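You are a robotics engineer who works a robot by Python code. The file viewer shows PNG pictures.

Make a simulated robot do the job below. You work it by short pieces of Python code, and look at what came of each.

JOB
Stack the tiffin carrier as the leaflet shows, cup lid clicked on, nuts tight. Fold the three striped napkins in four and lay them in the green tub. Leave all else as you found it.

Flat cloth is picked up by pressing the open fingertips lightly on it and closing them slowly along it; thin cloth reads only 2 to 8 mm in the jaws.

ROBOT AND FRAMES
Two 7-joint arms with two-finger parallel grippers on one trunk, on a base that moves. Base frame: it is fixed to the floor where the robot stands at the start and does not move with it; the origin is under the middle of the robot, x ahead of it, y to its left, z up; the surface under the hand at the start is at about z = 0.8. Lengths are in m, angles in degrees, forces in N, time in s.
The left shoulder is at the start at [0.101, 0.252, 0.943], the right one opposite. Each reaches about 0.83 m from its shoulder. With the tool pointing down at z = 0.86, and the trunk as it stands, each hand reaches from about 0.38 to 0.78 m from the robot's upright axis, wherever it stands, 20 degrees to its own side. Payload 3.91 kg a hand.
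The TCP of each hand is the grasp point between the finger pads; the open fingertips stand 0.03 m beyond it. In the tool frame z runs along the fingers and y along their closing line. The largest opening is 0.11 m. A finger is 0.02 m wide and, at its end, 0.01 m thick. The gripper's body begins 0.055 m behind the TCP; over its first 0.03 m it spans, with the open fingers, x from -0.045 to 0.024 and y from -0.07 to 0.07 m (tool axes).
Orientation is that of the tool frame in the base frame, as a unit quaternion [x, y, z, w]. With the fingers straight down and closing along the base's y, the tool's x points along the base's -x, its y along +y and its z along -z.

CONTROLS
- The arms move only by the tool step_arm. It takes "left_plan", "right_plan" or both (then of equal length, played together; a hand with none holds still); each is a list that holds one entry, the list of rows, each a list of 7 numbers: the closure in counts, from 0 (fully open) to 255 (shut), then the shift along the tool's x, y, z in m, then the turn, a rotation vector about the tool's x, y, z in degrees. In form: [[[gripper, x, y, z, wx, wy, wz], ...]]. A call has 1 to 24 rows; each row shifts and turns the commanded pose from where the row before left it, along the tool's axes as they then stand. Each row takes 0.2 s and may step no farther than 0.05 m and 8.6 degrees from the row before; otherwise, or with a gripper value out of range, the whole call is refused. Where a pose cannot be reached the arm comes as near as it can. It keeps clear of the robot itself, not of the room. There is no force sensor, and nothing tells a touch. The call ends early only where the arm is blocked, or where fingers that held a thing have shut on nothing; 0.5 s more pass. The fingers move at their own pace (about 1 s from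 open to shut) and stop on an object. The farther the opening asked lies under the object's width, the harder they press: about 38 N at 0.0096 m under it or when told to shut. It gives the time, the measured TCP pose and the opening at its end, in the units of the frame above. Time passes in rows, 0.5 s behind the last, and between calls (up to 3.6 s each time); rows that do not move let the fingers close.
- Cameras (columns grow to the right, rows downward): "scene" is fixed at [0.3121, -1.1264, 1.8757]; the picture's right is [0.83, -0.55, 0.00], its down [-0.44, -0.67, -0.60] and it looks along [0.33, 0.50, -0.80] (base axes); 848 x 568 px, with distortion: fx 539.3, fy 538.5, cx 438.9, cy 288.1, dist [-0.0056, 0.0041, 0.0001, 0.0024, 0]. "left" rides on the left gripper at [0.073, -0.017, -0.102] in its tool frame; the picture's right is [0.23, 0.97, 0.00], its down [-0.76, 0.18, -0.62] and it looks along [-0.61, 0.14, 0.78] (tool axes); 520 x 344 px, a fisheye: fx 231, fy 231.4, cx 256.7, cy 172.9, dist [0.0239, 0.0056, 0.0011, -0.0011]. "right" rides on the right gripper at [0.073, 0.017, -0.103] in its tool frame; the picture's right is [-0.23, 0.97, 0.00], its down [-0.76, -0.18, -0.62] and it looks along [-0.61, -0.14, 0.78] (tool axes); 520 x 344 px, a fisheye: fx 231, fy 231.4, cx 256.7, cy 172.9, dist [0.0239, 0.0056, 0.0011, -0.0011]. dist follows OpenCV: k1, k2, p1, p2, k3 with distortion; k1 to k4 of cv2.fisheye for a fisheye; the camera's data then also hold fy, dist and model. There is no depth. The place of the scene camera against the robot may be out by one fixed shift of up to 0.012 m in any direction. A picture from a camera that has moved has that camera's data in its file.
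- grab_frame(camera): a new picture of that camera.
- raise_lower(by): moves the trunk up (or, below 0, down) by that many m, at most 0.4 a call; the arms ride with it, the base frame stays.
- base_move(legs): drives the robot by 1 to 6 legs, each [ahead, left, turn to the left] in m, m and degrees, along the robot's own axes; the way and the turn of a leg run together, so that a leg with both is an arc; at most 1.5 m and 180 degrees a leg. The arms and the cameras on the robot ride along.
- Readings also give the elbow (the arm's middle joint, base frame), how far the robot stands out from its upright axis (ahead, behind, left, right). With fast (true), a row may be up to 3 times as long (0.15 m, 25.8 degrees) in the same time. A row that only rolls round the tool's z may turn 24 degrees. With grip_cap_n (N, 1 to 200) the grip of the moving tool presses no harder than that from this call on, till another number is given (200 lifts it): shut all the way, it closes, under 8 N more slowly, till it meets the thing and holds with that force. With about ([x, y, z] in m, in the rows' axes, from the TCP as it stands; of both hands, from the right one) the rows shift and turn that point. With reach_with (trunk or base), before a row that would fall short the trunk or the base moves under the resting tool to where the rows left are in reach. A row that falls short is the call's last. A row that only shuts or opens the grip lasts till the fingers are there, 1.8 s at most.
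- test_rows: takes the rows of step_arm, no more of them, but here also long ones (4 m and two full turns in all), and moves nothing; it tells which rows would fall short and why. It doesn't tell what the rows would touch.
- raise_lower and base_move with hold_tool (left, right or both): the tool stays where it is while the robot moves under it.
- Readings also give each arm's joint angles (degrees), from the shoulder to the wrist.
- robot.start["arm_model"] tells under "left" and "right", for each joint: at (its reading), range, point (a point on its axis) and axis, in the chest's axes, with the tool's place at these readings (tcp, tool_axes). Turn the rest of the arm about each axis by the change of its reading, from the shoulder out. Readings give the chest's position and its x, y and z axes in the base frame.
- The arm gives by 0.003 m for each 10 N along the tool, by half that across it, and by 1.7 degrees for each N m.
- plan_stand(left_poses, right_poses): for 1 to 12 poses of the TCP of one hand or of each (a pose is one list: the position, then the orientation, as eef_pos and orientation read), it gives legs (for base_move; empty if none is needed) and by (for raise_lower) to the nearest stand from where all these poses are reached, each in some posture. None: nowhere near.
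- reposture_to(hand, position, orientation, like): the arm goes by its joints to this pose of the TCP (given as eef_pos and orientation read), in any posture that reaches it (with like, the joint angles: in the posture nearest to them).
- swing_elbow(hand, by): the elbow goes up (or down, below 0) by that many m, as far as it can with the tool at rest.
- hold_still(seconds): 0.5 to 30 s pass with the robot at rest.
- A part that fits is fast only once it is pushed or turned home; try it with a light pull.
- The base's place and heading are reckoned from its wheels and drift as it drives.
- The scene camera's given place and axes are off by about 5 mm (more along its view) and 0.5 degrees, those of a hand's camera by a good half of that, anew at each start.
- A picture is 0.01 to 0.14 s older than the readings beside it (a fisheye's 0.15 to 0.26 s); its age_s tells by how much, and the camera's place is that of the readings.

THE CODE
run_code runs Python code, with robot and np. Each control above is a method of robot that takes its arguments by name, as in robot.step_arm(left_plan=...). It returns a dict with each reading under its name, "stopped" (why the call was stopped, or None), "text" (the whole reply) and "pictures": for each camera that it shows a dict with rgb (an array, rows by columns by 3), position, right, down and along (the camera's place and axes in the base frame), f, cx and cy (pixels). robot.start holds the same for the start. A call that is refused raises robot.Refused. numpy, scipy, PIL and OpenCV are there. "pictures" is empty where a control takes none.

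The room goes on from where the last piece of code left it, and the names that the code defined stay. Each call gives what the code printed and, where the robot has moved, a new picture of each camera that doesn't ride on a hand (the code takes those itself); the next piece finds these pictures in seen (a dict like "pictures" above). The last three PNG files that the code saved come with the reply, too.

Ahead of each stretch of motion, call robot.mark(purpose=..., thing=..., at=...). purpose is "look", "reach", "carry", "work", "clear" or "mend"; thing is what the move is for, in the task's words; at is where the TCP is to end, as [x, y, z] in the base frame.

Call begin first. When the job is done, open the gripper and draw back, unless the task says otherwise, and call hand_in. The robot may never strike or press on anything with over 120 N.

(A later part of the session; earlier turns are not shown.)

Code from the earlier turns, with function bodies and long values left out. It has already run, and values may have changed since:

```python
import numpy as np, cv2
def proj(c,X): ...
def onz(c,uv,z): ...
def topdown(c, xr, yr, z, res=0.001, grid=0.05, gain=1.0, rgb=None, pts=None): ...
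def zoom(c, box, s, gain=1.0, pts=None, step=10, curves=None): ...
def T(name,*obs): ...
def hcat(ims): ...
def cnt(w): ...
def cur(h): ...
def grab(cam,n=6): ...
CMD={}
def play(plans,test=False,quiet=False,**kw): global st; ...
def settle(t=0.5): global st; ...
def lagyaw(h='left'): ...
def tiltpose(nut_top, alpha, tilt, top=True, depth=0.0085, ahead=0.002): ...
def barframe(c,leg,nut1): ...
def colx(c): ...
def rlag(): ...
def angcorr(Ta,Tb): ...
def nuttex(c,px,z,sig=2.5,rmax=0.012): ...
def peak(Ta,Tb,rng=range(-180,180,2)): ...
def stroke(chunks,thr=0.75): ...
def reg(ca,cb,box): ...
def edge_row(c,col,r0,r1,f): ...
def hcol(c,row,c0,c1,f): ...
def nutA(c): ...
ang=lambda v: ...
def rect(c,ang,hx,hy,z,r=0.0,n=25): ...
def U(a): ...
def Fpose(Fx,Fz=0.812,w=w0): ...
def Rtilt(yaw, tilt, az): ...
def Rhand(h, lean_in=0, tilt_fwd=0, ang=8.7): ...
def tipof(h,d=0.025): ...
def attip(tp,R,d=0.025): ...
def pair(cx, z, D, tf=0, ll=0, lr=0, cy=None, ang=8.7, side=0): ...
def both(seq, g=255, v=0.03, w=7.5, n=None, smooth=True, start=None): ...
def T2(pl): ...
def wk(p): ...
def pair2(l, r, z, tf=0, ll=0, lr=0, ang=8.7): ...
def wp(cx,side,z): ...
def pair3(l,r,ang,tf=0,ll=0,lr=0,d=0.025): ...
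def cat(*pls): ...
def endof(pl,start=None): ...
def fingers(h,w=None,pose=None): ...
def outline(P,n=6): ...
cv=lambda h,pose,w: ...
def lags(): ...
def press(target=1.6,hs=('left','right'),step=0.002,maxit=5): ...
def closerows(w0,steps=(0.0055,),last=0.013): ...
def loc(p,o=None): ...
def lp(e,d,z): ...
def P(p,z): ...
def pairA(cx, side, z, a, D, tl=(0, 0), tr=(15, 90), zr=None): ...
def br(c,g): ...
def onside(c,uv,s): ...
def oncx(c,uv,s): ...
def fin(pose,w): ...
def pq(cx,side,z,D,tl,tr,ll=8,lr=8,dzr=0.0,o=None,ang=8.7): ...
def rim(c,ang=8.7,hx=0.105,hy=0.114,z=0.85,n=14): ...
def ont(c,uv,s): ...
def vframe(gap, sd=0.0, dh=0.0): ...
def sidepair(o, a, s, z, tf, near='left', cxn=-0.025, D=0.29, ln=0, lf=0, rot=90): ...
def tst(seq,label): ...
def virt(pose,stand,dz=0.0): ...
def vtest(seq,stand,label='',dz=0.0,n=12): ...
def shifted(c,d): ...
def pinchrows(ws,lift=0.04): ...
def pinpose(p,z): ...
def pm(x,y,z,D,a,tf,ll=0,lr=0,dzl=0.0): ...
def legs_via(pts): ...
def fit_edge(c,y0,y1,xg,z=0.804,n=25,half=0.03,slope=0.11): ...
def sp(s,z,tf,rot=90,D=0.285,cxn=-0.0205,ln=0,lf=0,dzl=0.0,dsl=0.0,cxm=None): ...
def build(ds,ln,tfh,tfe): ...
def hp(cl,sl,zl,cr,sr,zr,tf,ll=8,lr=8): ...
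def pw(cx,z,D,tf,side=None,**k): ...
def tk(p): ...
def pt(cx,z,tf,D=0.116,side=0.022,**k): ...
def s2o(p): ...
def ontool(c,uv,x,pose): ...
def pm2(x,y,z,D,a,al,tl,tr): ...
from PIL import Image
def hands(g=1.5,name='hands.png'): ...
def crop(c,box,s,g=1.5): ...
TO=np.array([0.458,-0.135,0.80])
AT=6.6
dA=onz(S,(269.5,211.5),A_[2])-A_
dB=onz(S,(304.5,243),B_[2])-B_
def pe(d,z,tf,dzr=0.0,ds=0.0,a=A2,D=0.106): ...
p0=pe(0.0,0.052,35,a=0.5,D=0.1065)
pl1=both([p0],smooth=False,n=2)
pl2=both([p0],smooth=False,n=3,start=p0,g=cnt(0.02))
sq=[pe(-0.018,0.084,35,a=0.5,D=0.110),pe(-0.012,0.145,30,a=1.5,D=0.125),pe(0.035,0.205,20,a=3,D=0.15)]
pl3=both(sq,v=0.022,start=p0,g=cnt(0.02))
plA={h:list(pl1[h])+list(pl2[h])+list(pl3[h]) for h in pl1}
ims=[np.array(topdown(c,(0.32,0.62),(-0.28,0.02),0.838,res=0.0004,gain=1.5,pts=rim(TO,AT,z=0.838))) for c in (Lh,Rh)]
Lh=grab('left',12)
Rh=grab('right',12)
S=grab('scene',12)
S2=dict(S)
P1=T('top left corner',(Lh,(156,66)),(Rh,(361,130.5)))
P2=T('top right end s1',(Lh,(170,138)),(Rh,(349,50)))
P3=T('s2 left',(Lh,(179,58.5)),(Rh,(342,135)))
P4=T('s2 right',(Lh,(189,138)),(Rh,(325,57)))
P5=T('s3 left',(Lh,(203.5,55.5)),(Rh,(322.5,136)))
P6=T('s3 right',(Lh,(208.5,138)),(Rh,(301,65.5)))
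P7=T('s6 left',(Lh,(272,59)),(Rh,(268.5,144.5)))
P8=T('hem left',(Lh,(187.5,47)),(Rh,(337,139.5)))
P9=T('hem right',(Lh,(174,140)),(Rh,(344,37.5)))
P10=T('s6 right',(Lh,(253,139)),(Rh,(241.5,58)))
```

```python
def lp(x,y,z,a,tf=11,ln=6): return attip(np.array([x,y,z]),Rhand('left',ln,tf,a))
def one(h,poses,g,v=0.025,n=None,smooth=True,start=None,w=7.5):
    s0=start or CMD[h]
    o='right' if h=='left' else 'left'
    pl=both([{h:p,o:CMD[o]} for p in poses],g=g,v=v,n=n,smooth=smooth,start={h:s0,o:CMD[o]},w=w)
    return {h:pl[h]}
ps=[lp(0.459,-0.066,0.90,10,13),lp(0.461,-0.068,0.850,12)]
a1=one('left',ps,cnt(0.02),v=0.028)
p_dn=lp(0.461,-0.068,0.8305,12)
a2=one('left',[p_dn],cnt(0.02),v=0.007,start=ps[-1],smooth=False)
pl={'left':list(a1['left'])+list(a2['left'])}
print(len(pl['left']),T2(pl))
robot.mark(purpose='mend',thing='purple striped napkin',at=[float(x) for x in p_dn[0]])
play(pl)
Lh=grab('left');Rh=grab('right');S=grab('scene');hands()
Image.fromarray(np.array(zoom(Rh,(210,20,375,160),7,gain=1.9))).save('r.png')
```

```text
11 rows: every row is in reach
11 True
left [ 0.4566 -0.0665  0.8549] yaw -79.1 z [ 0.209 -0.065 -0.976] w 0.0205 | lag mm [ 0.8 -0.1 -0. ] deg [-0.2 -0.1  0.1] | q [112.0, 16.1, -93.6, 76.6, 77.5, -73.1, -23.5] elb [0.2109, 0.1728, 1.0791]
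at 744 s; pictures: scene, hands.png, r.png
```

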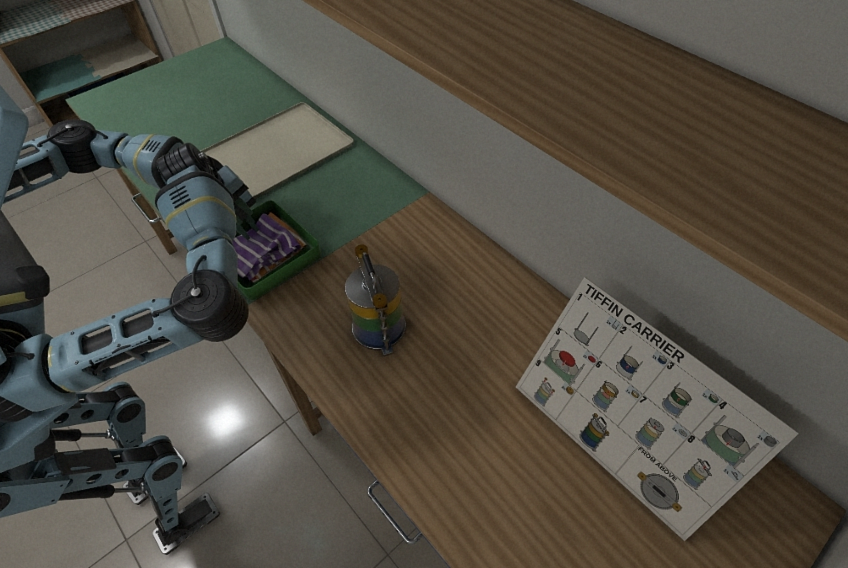

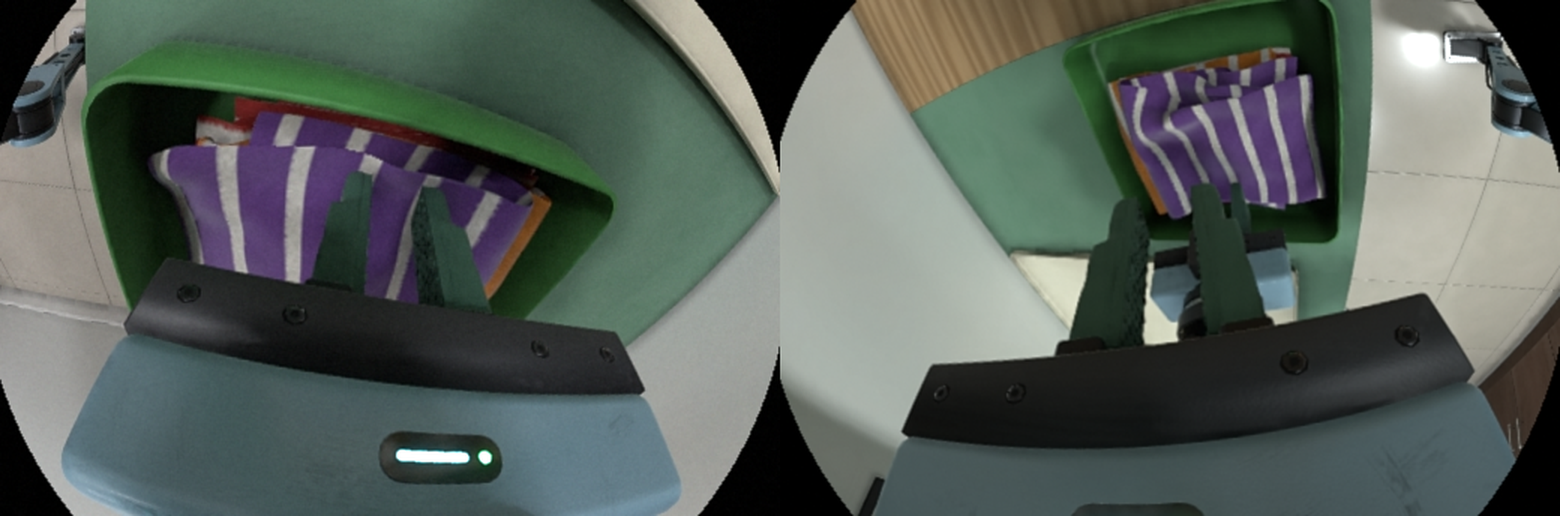

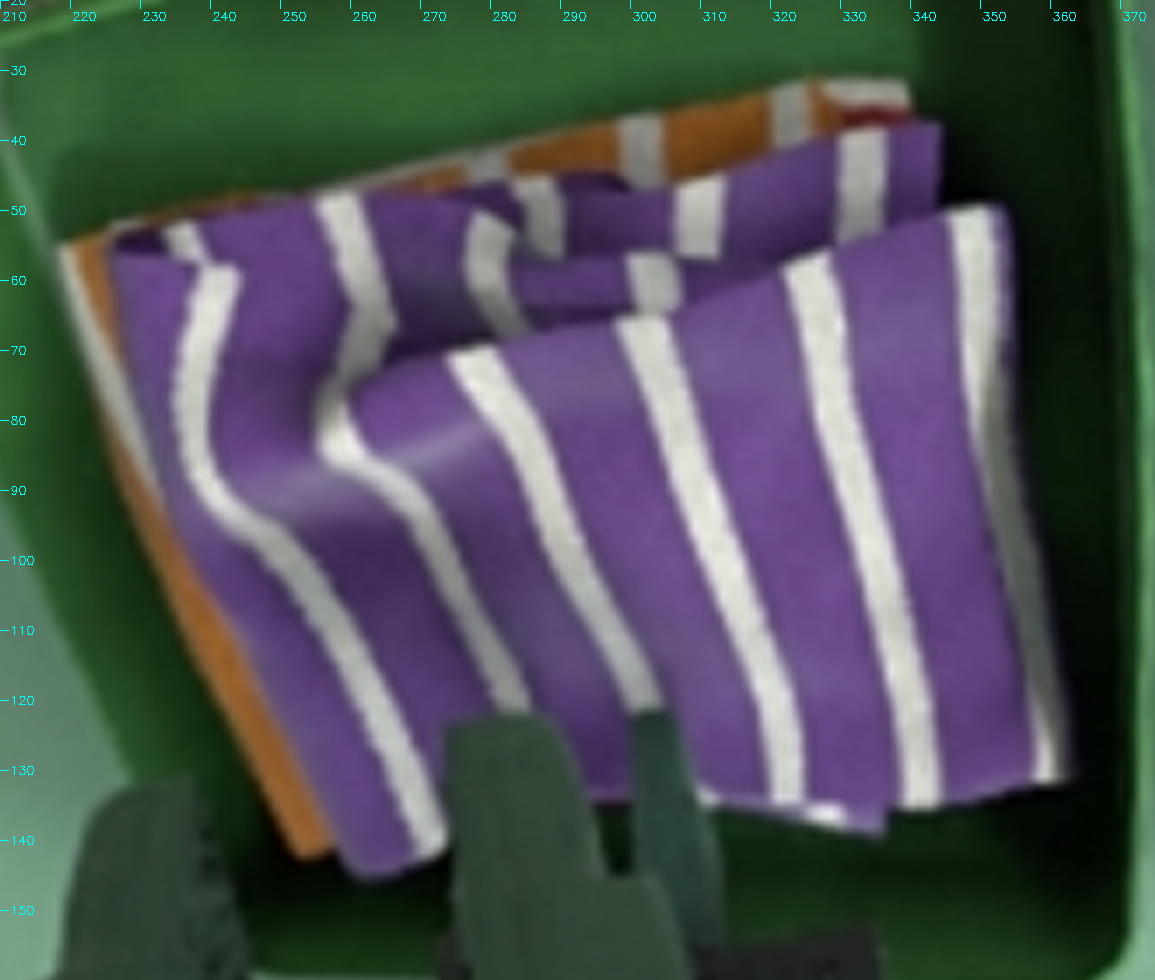

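```python
def td2(z=0.832,g=1.5):
    ims=[np.array(topdown(c,(0.32,0.62),(-0.28,0.02),z,res=0.0004,gain=g,pts=rim(TO,AT,z=z))) for c in (Lh,Rh)]
    Image.fromarray(hcat(ims)).save('td.png')
pl=one('left',[lp(0.476,-0.061,0.8305,9)],cnt(0.02),v=0.005,smooth=False)
play(pl)
Lh=grab('left');Rh=grab('right');S=grab('scene');hands()
Image.fromarray(np.array(zoom(Rh,(210,20,375,160),7,gain=1.9))).save('r.png')
```

```text
left [ 0.4708 -0.0586  0.8549] yaw -82.0 z [ 0.203 -0.078 -0.976] w 0.0205 | lag mm [-0.1  0.6 -0. ] deg [-0.3  0.   0.1] | q [111.7, 15.4, -92.9, 72.2, 78.8, -72.6, -30.3] elb [0.2121, 0.1699, 1.0771]
at 745 s; pictures: scene, hands.png, r.png
```

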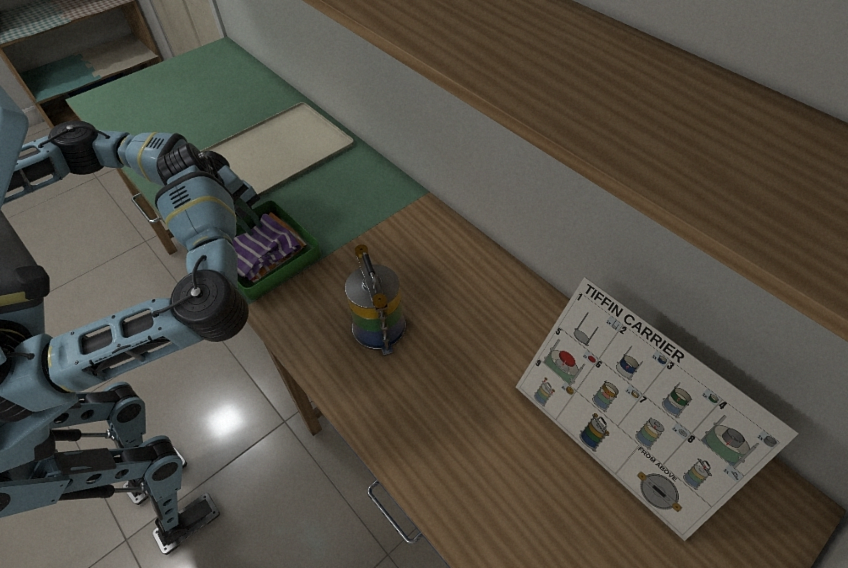

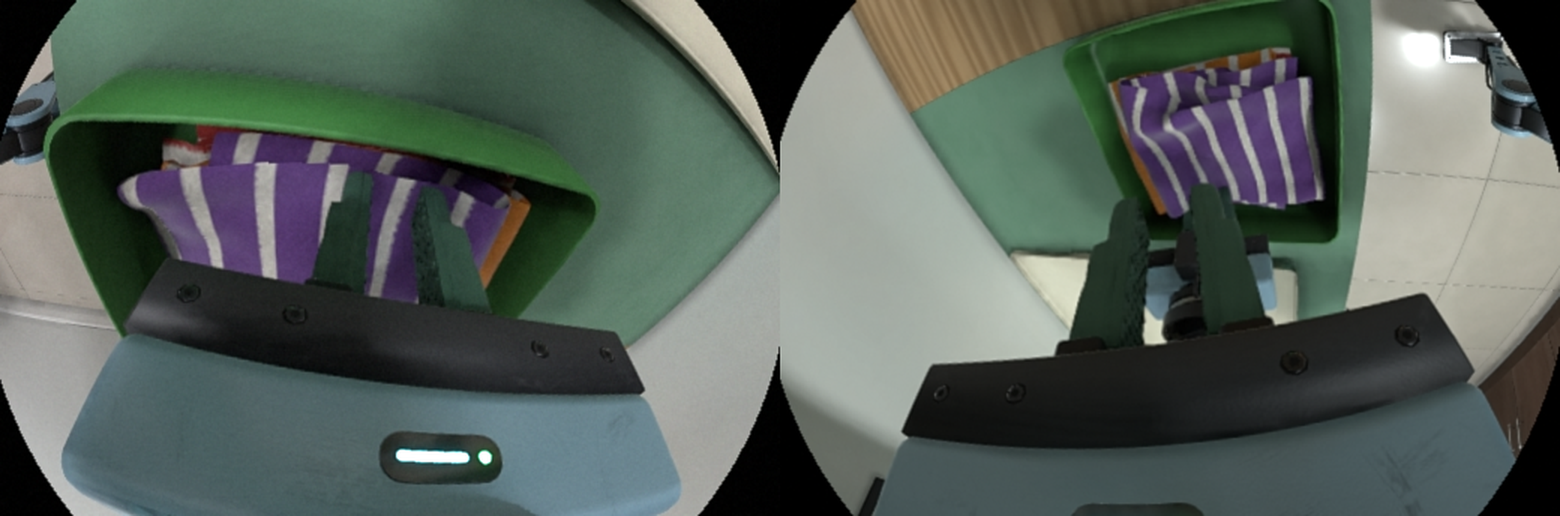

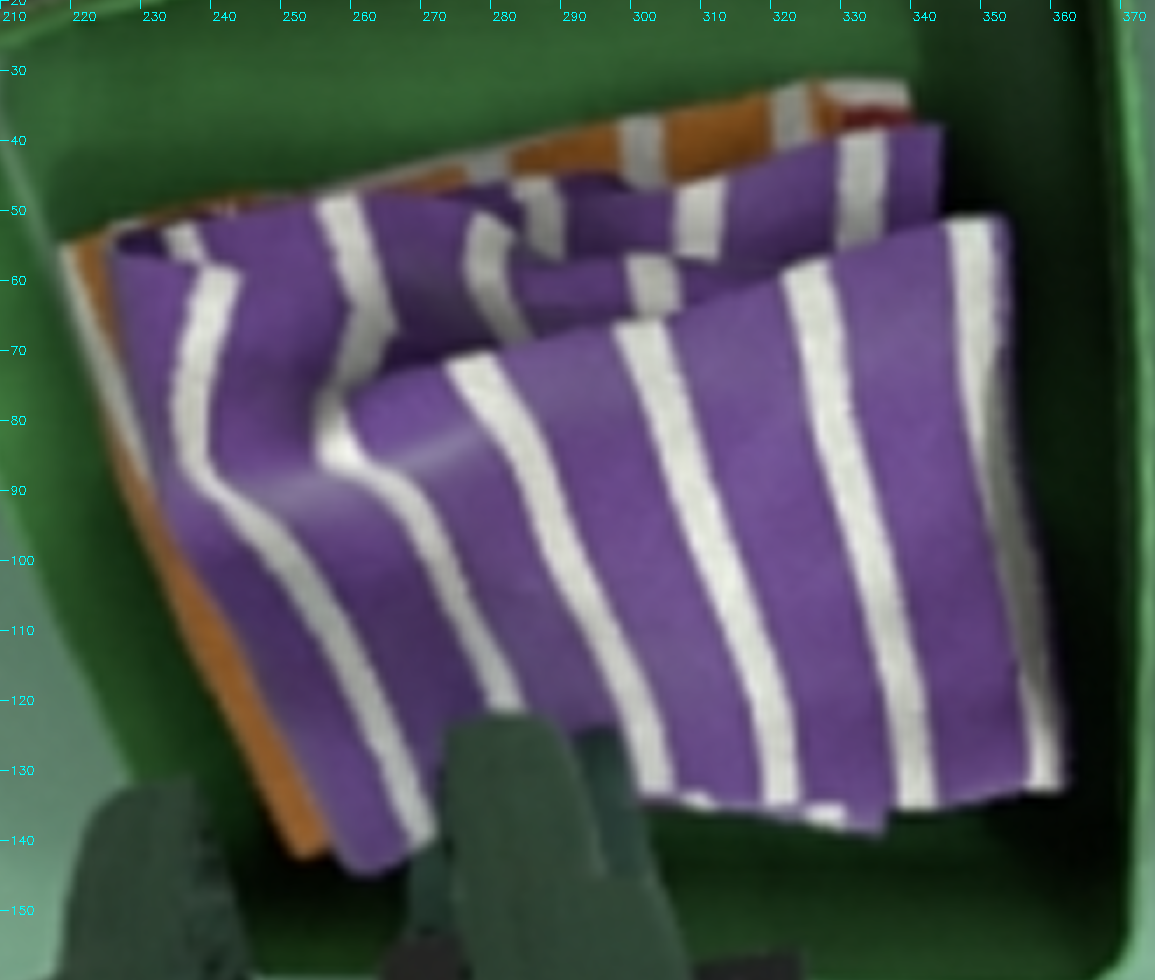

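```python
pl=one('left',[lp(0.476,-0.062,0.8225,9,tf=6)],cnt(0.02),v=0.004,smooth=False)
play(pl)
Lh=grab('left');Rh=grab('right');hands()
```

```text
left [ 0.4735 -0.0597  0.8482] yaw -81.5 z [ 0.123 -0.09  -0.988] w 0.0201 | lag mm [0.5 0.1 1. ] deg [-0.2 -0.2  0.1] | q [110.6, 12.8, -91.6, 65.6, 83.0, -75.3, -35.2] elb [0.2161, 0.1551, 1.072]
at 747 s; pictures: scene, hands.png
```

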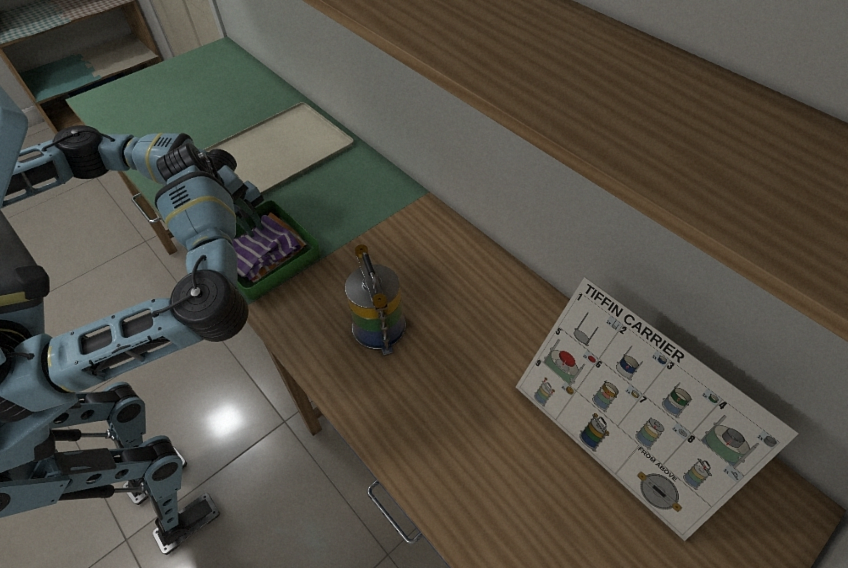

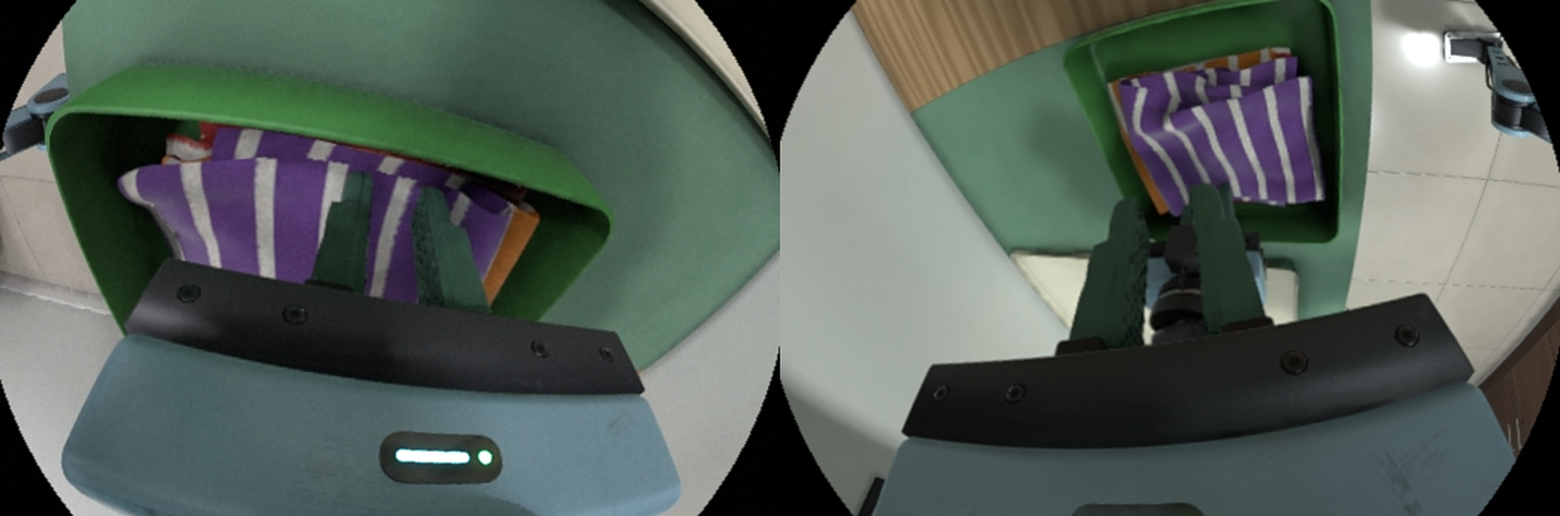

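```python
pl=one('left',[lp(0.487,-0.059,0.8218,7,tf=6)],cnt(0.02),v=0.004,smooth=False)
play(pl)
Lh=grab('left');Rh=grab('right');hands()
Image.fromarray(np.array(zoom(Rh,(210,20,375,160),7,gain=1.9))).save('r.png')
```

```text
left [ 0.4847 -0.0568  0.8473] yaw -83.6 z [ 0.113 -0.092 -0.989] w 0.0205 | lag mm [ 0.6 -0.1  0.8] deg [-0.1  0.2 -0. ] | q [111.3, 11.0, -92.8, 60.7, 85.4, -74.6, -40.6] elb [0.2189, 0.1452, 1.0752]
at 748 s; pictures: scene, hands.png, r.png
```

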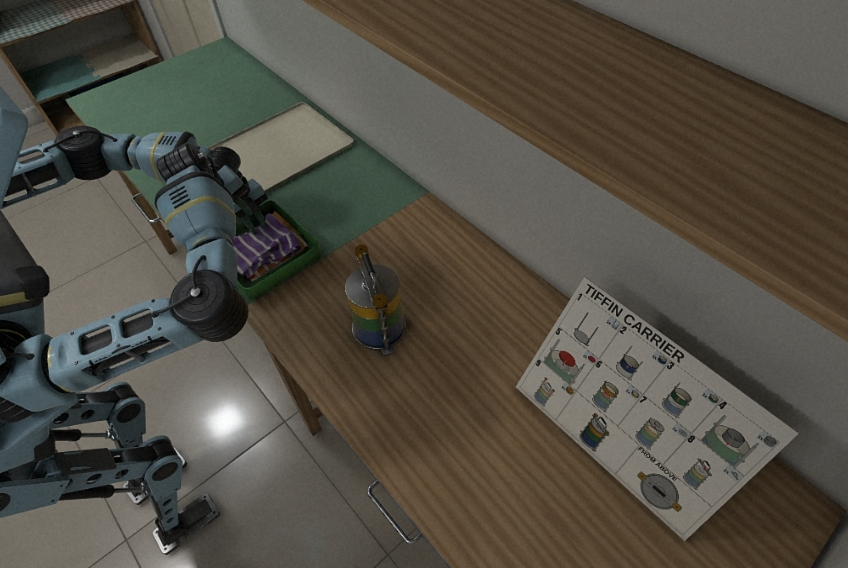

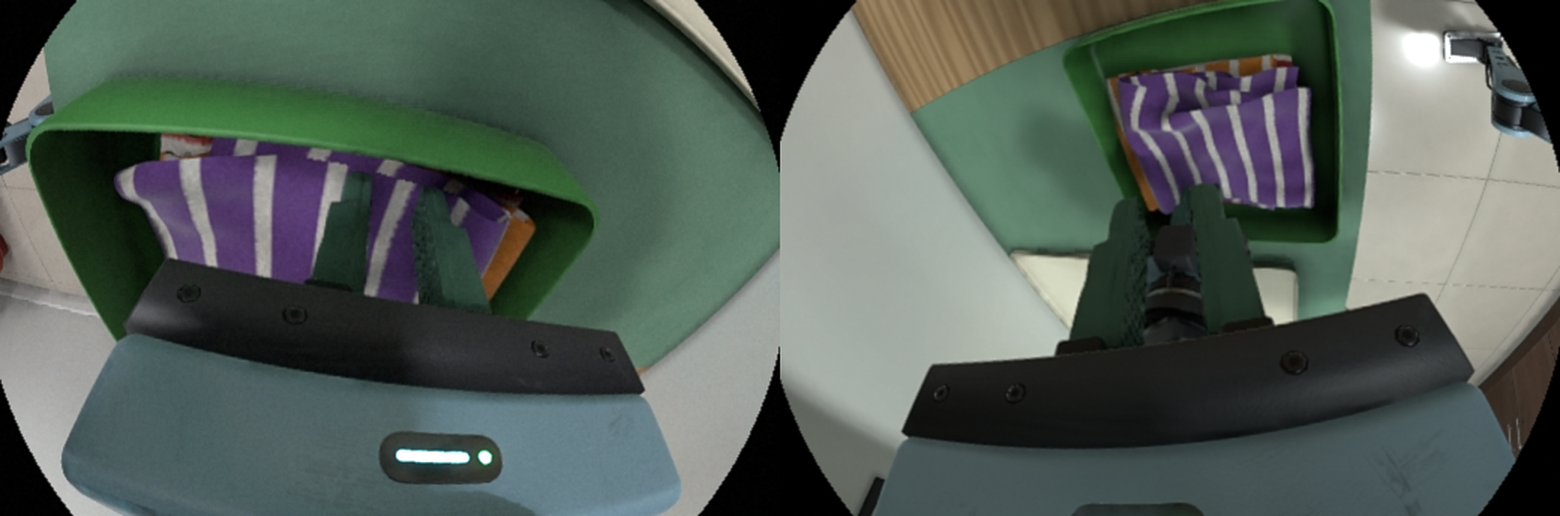

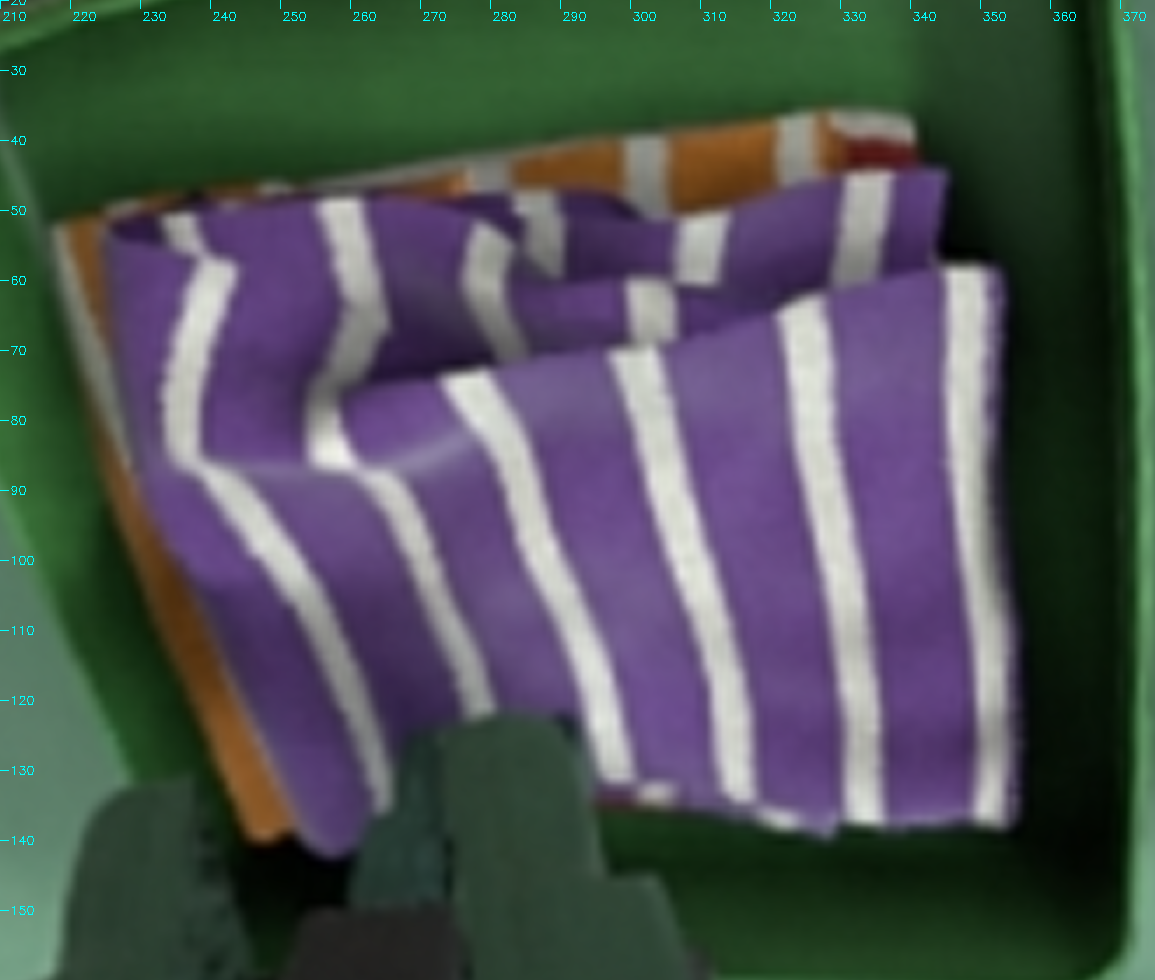

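```python
def lq(x,y,z,a,tf=0,ln=0): return attip(np.array([x,y,z]),Rhand('left',ln,tf,a))
for a_,ln_ in ((100,10),(100,0),(-80,0)):
    R_=Rhand('left',ln_,0,a_); print(a_,ln_,'x',R_.apply([1,0,0]).round(2),'y',R_.apply([0,1,0]).round(2),'z',R_.apply([0,0,1]).round(2))
back=lp(0.474,-0.0625,0.8218,9.5,tf=6)
b1=one('left',[back],cnt(0.02),v=0.0045,smooth=False)
up=lp(0.472,-0.063,0.846,11,tf=5)
for a_ in (100,-80):
    mid=lq(0.462,-0.068,0.872,(11+a_)/2,2,6)
    hov=lq(0.447,-0.072,0.856,a_,0,6 if a_>0 else -6)
    b2=one('left',[up,mid,hov],cnt(0.034),v=0.015,start=back,w=7.0)
    pl={'left':list(b1['left'])+list(b2['left'])}
    print(a_,len(pl['left']),T2(pl))
print([ (j['range']) for j in robot.start['arm_model']['left']['joints']] if 'joints' in robot.start['arm_model']['left'] else robot.start['arm_model']['left'].keys())
```

```text
100 10 x [-0.97 -0.17 -0.17] y [-0.17  0.98  0.  ] z [ 0.17  0.03 -0.98]
100 0 x [-0.98 -0.17  0.  ] y [-0.17  0.98  0.  ] z [ 0.  0. -1.]
-80 0 x [0.98 0.17 0.  ] y [ 0.17 -0.98  0.  ] z [ 0.  0. -1.]
21 rows: every row is in reach
100 21 True
21 rows: every row is in reach
-80 21 True
dict_keys(['at', 'range', 'point', 'axis', 'slides', 'tcp', 'tool_axes'])
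at 748 s; pictures: scene
```

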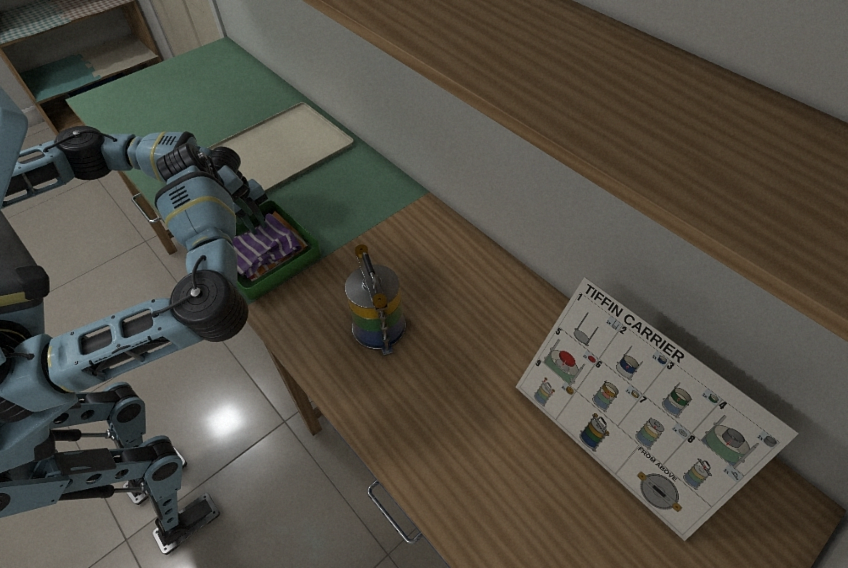

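```python
a_=100
mid=lq(0.462,-0.068,0.872,(11+a_)/2,2,6)
hov=lq(0.447,-0.072,0.856,a_,0,6)
b2=one('left',[up,mid,hov],cnt(0.02),v=0.015,start=back,w=8.0)
rows=[list(r) for r in b2['left']]
for i,r in enumerate(rows):
    if i>=5: r[0]=cnt(0.034)
pl={'left':list(b1['left'])+rows}
robot.mark(purpose='mend',thing='purple striped napkin',at=[float(x) for x in hov[0]])
play(pl)
Lh=grab('left');Rh=grab('right');hands()
Image.fromarray(np.array(zoom(Rh,(210,20,375,160),7,gain=1.9))).save('r.png')
Image.fromarray(np.array(zoom(Lh,(150,0,380,200),5,gain=1.9))).save('l.png')
```

```text
left [ 0.4452 -0.0718  0.8812] yaw 10.1 z [ 0.103  0.019 -0.995] w 0.0346 | lag mm [0.8 0.7 0.3] deg [0.  0.  0.1] | q [114.4, 12.3, -92.2, 73.0, 81.7, -83.3, 64.0] elb [0.2191, 0.152, 1.0929]
at 753 s; pictures: scene, hands.png, r.png, l.png
```

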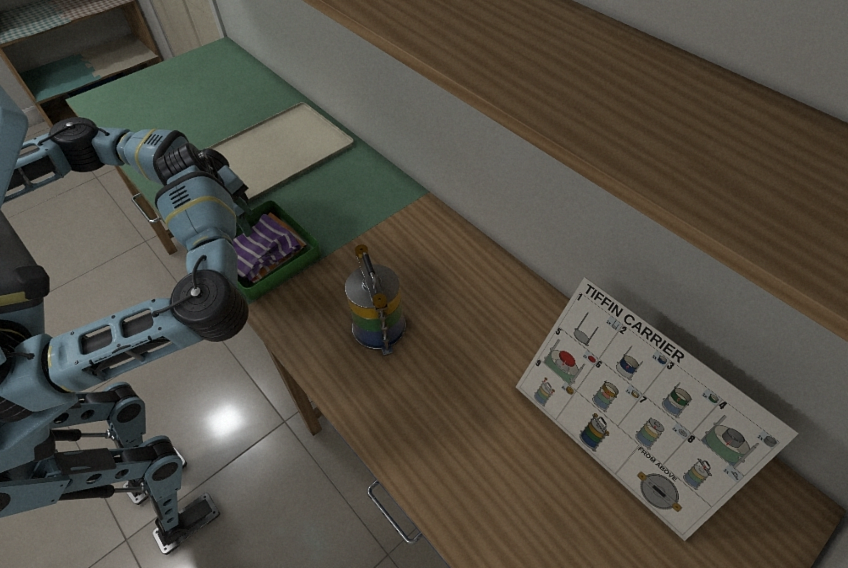

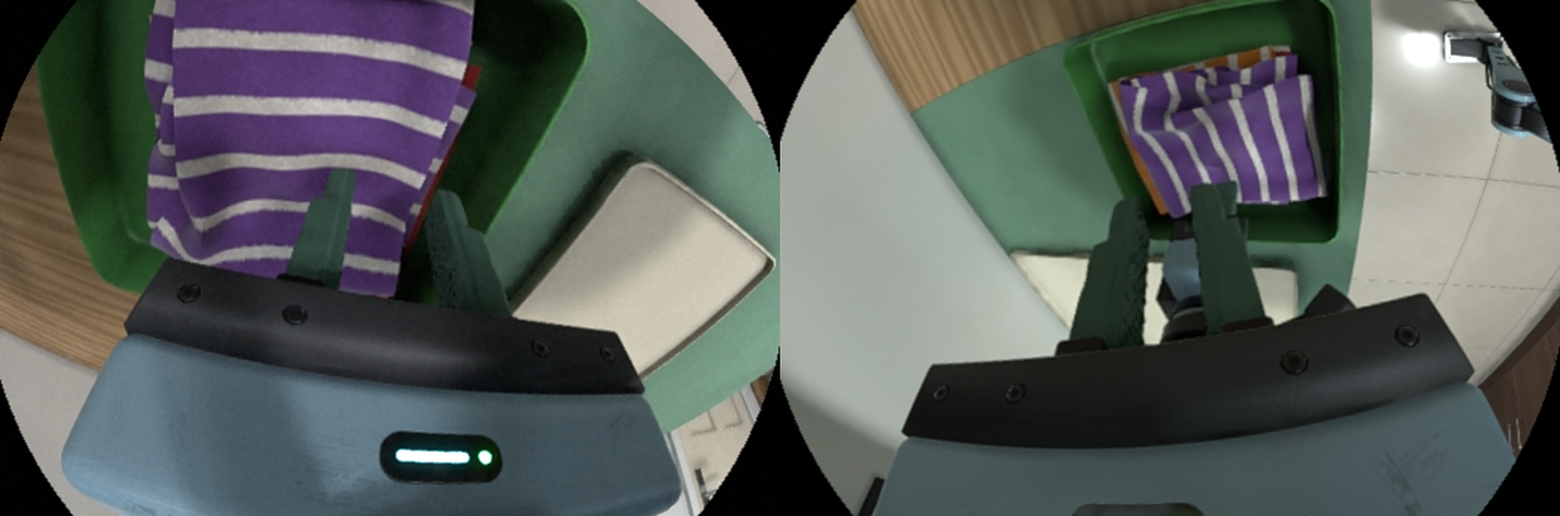

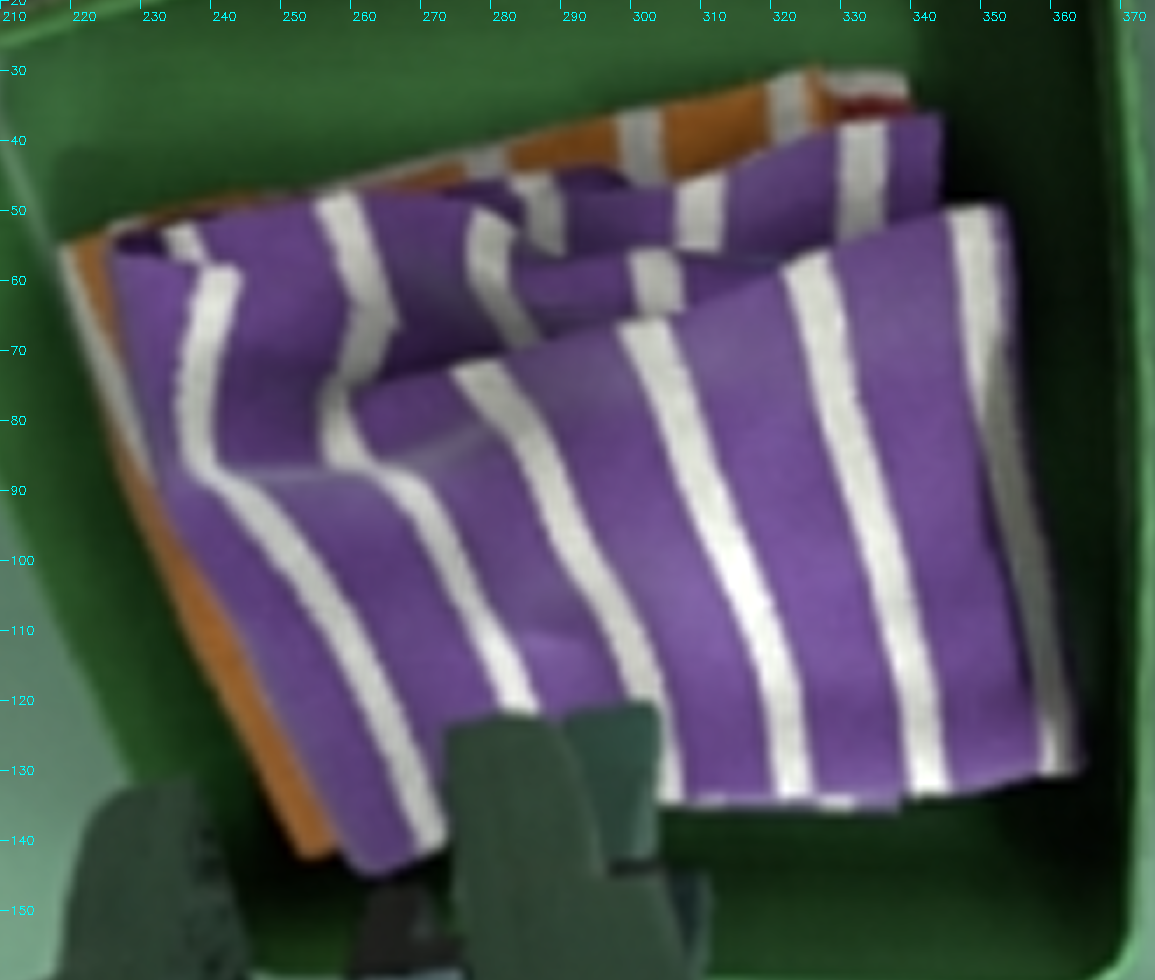

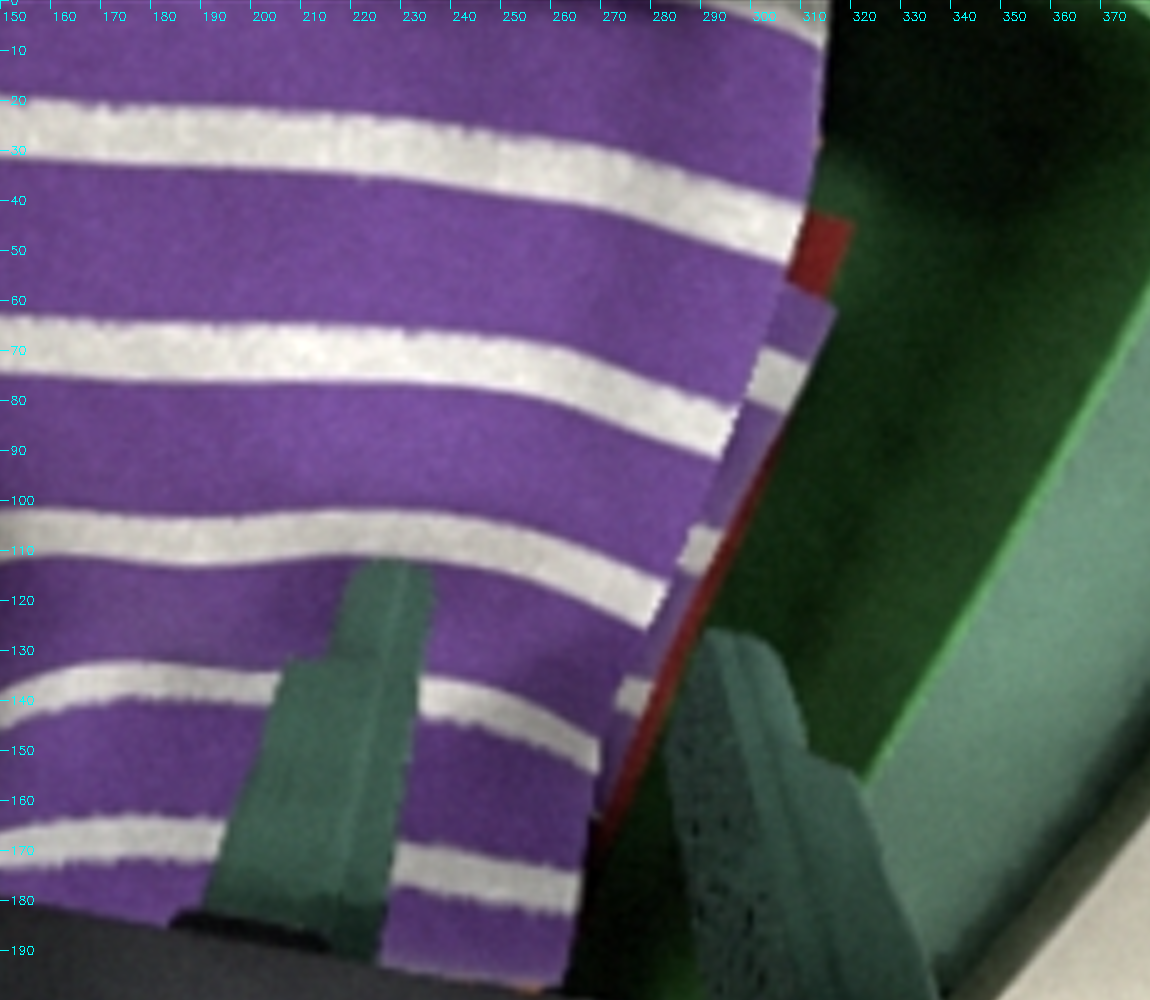

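```python
Q=[T('s2',(Lh,(309,47)),(Rh,(342.5,133))),T('s3',(Lh,(295.5,87)),(Rh,(323,133.5))),T('s4',(Lh,(281,121)),(Rh,(304.5,134.5))),T('hem',(Lh,(317,62)),(Rh,(338.5,135.5))),T('low1',(Lh,(309,78)),(Rh,(329,135.5)))]
for z in (0.821,0.825,0.829):
    print(z,'low2',onz(Lh,(292,110),z).round(4),'low3',onz(Lh,(279,140),z).round(4),'s4',onz(Lh,(281,121),z).round(4),'s5',onz(Lh,(270,151),z+0.005).round(4))
p,R=cur('left')
for s in (1,-1):
    for xx in (0.01,-0.01):
        q=p+R.apply([xx,s*0.0173,0.03]); print(s,xx,q.round(4),proj(Lh,q).round(1),proj(Rh,q).round(1))
```

```text
s2 [ 0.3883 -0.0635  0.8219] [array([ 0.4, -2.4]), array([-1. ,  0.3])]
s3 [ 0.4182 -0.0583  0.8218] [array([-0. , -2.8]), array([-1.1,  0.6])]
s4 [ 0.4463 -0.0565  0.8262] [array([-0.4, -2.6]), array([-1. ,  0.8])]
hem [ 0.3951 -0.052   0.8155] [array([ 0.4, -3.9]), array([-1.7,  0.6])]
low1 [ 0.4092 -0.0511  0.8163] [array([ 0.1, -2.7]), array([-1.1,  0.6])]
0.821 low2 [ 0.4385 -0.0503  0.821 ] low3 [ 0.4683 -0.0466  0.821 ] s4 [ 0.451  -0.0535  0.821 ] s5 [ 0.4785 -0.0502  0.826 ]
0.825 low2 [ 0.4367 -0.0517  0.825 ] low3 [ 0.4657 -0.0481  0.825 ] s4 [ 0.4488 -0.0548  0.825 ] s5 [ 0.4756 -0.0516  0.83  ]
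0.829 low2 [ 0.4349 -0.0531  0.829 ] low3 [ 0.4632 -0.0496  0.829 ] s4 [ 0.4467 -0.0561  0.829 ] s5 [ 0.4727 -0.0531  0.834 ]
1 0.01 [ 0.4354 -0.0559  0.8503] [291. 125.] [308.1 146.5]
1 -0.01 [ 0.455  -0.0525  0.8524] [282.2 150.1] [294.9 148. ]
-1 0.01 [ 0.4415 -0.09    0.8503] [238.3 113.6] [303.1 127.7]
-1 -0.01 [ 0.4611 -0.0865  0.8524] [232.8 140.2] [289.1 129.6]
at 753 s; pictures: none, as the robot has not moved
```

```python
pg=lq(0.453,-0.0705,0.8280,96.5,0,7)
pl=one('left',[lq(0.452,-0.0705,0.842,97,0,7),pg],cnt(0.034),v=0.009)
play(pl)
Lh=grab('left');Rh=grab('right')
Image.fromarray(np.array(zoom(Rh,(210,20,375,160),7,gain=1.9))).save('r.png')
Image.fromarray(np.array(zoom(Lh,(170,10,380,200),6,gain=1.9))).save('l.png')
```

```text
left [ 0.4503 -0.0705  0.8527] yaw 6.5 z [ 0.119  0.013 -0.993] w 0.0346 | lag mm [ 0.3  0.3 -0.1] deg [-0.1  0.1  0. ] | q [111.8, 11.9, -93.1, 71.4, 79.2, -80.2, 59.9] elb [0.2182, 0.1501, 1.0781]
at 754 s; pictures: scene, r.png, l.png
```

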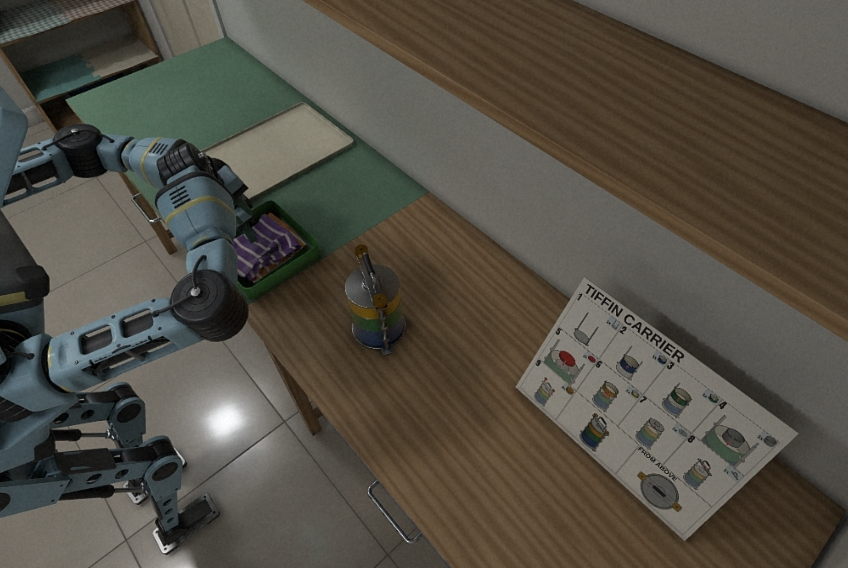

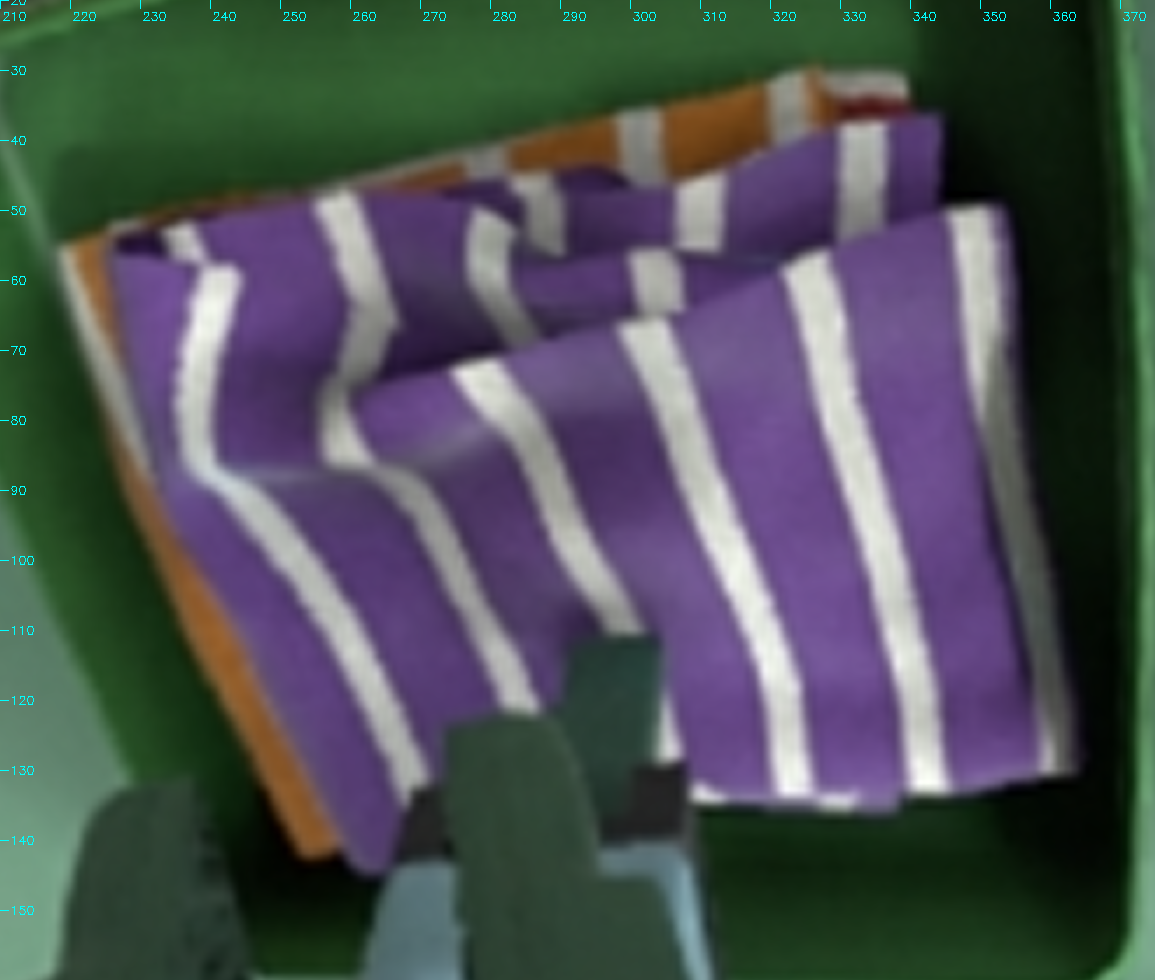

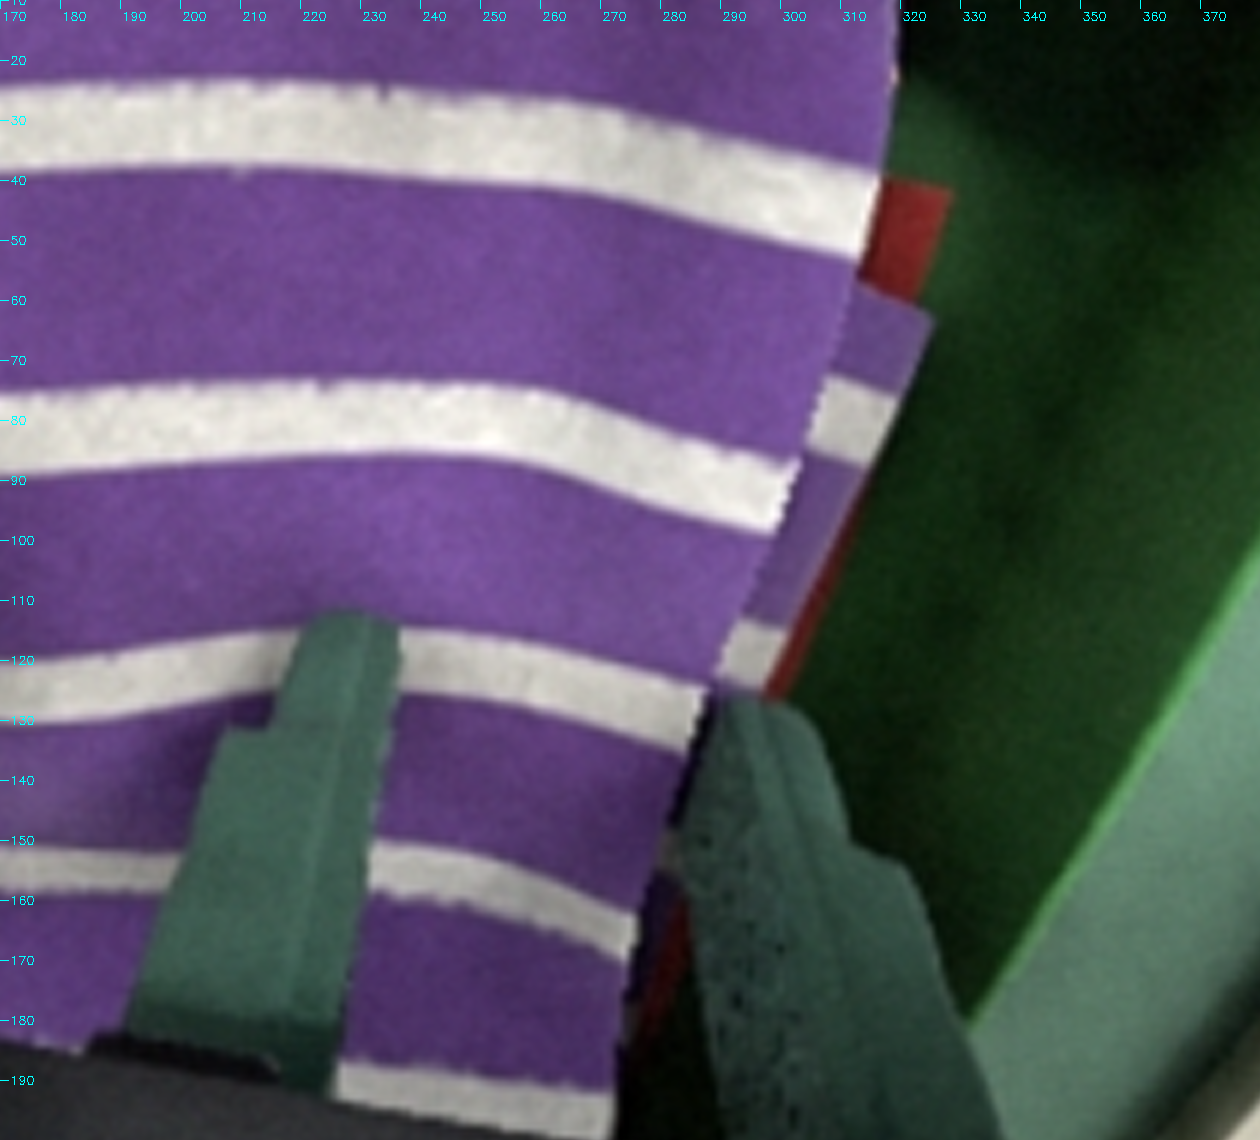

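```python
pg=lq(0.4533,-0.0722,0.8262,96.5,0,7)
pl=one('left',[pg],cnt(0.034),smooth=False,n=4)
pl['left']=[list(r) for r in pl['left']]
# go down first, then close
for r,w_ in zip(pl['left'],(0.034,0.034,0.028,0.022)): r[0]=cnt(w_)
play(pl)
Lh=grab('left');Rh=grab('right')
Image.fromarray(np.array(zoom(Lh,(170,10,380,200),6,gain=1.9))).save('l.png')
```

```text
left [ 0.4507 -0.0721  0.8519] yaw 6.5 z [ 0.119  0.015 -0.993] w 0.0224 | lag mm [0.4 0.4 0.9] deg [0.1 0.1 0. ] | q [111.7, 11.7, -93.1, 71.2, 79.1, -80.2, 59.9] elb [0.2181, 0.149, 1.077]
at 755 s; pictures: scene, l.png
```

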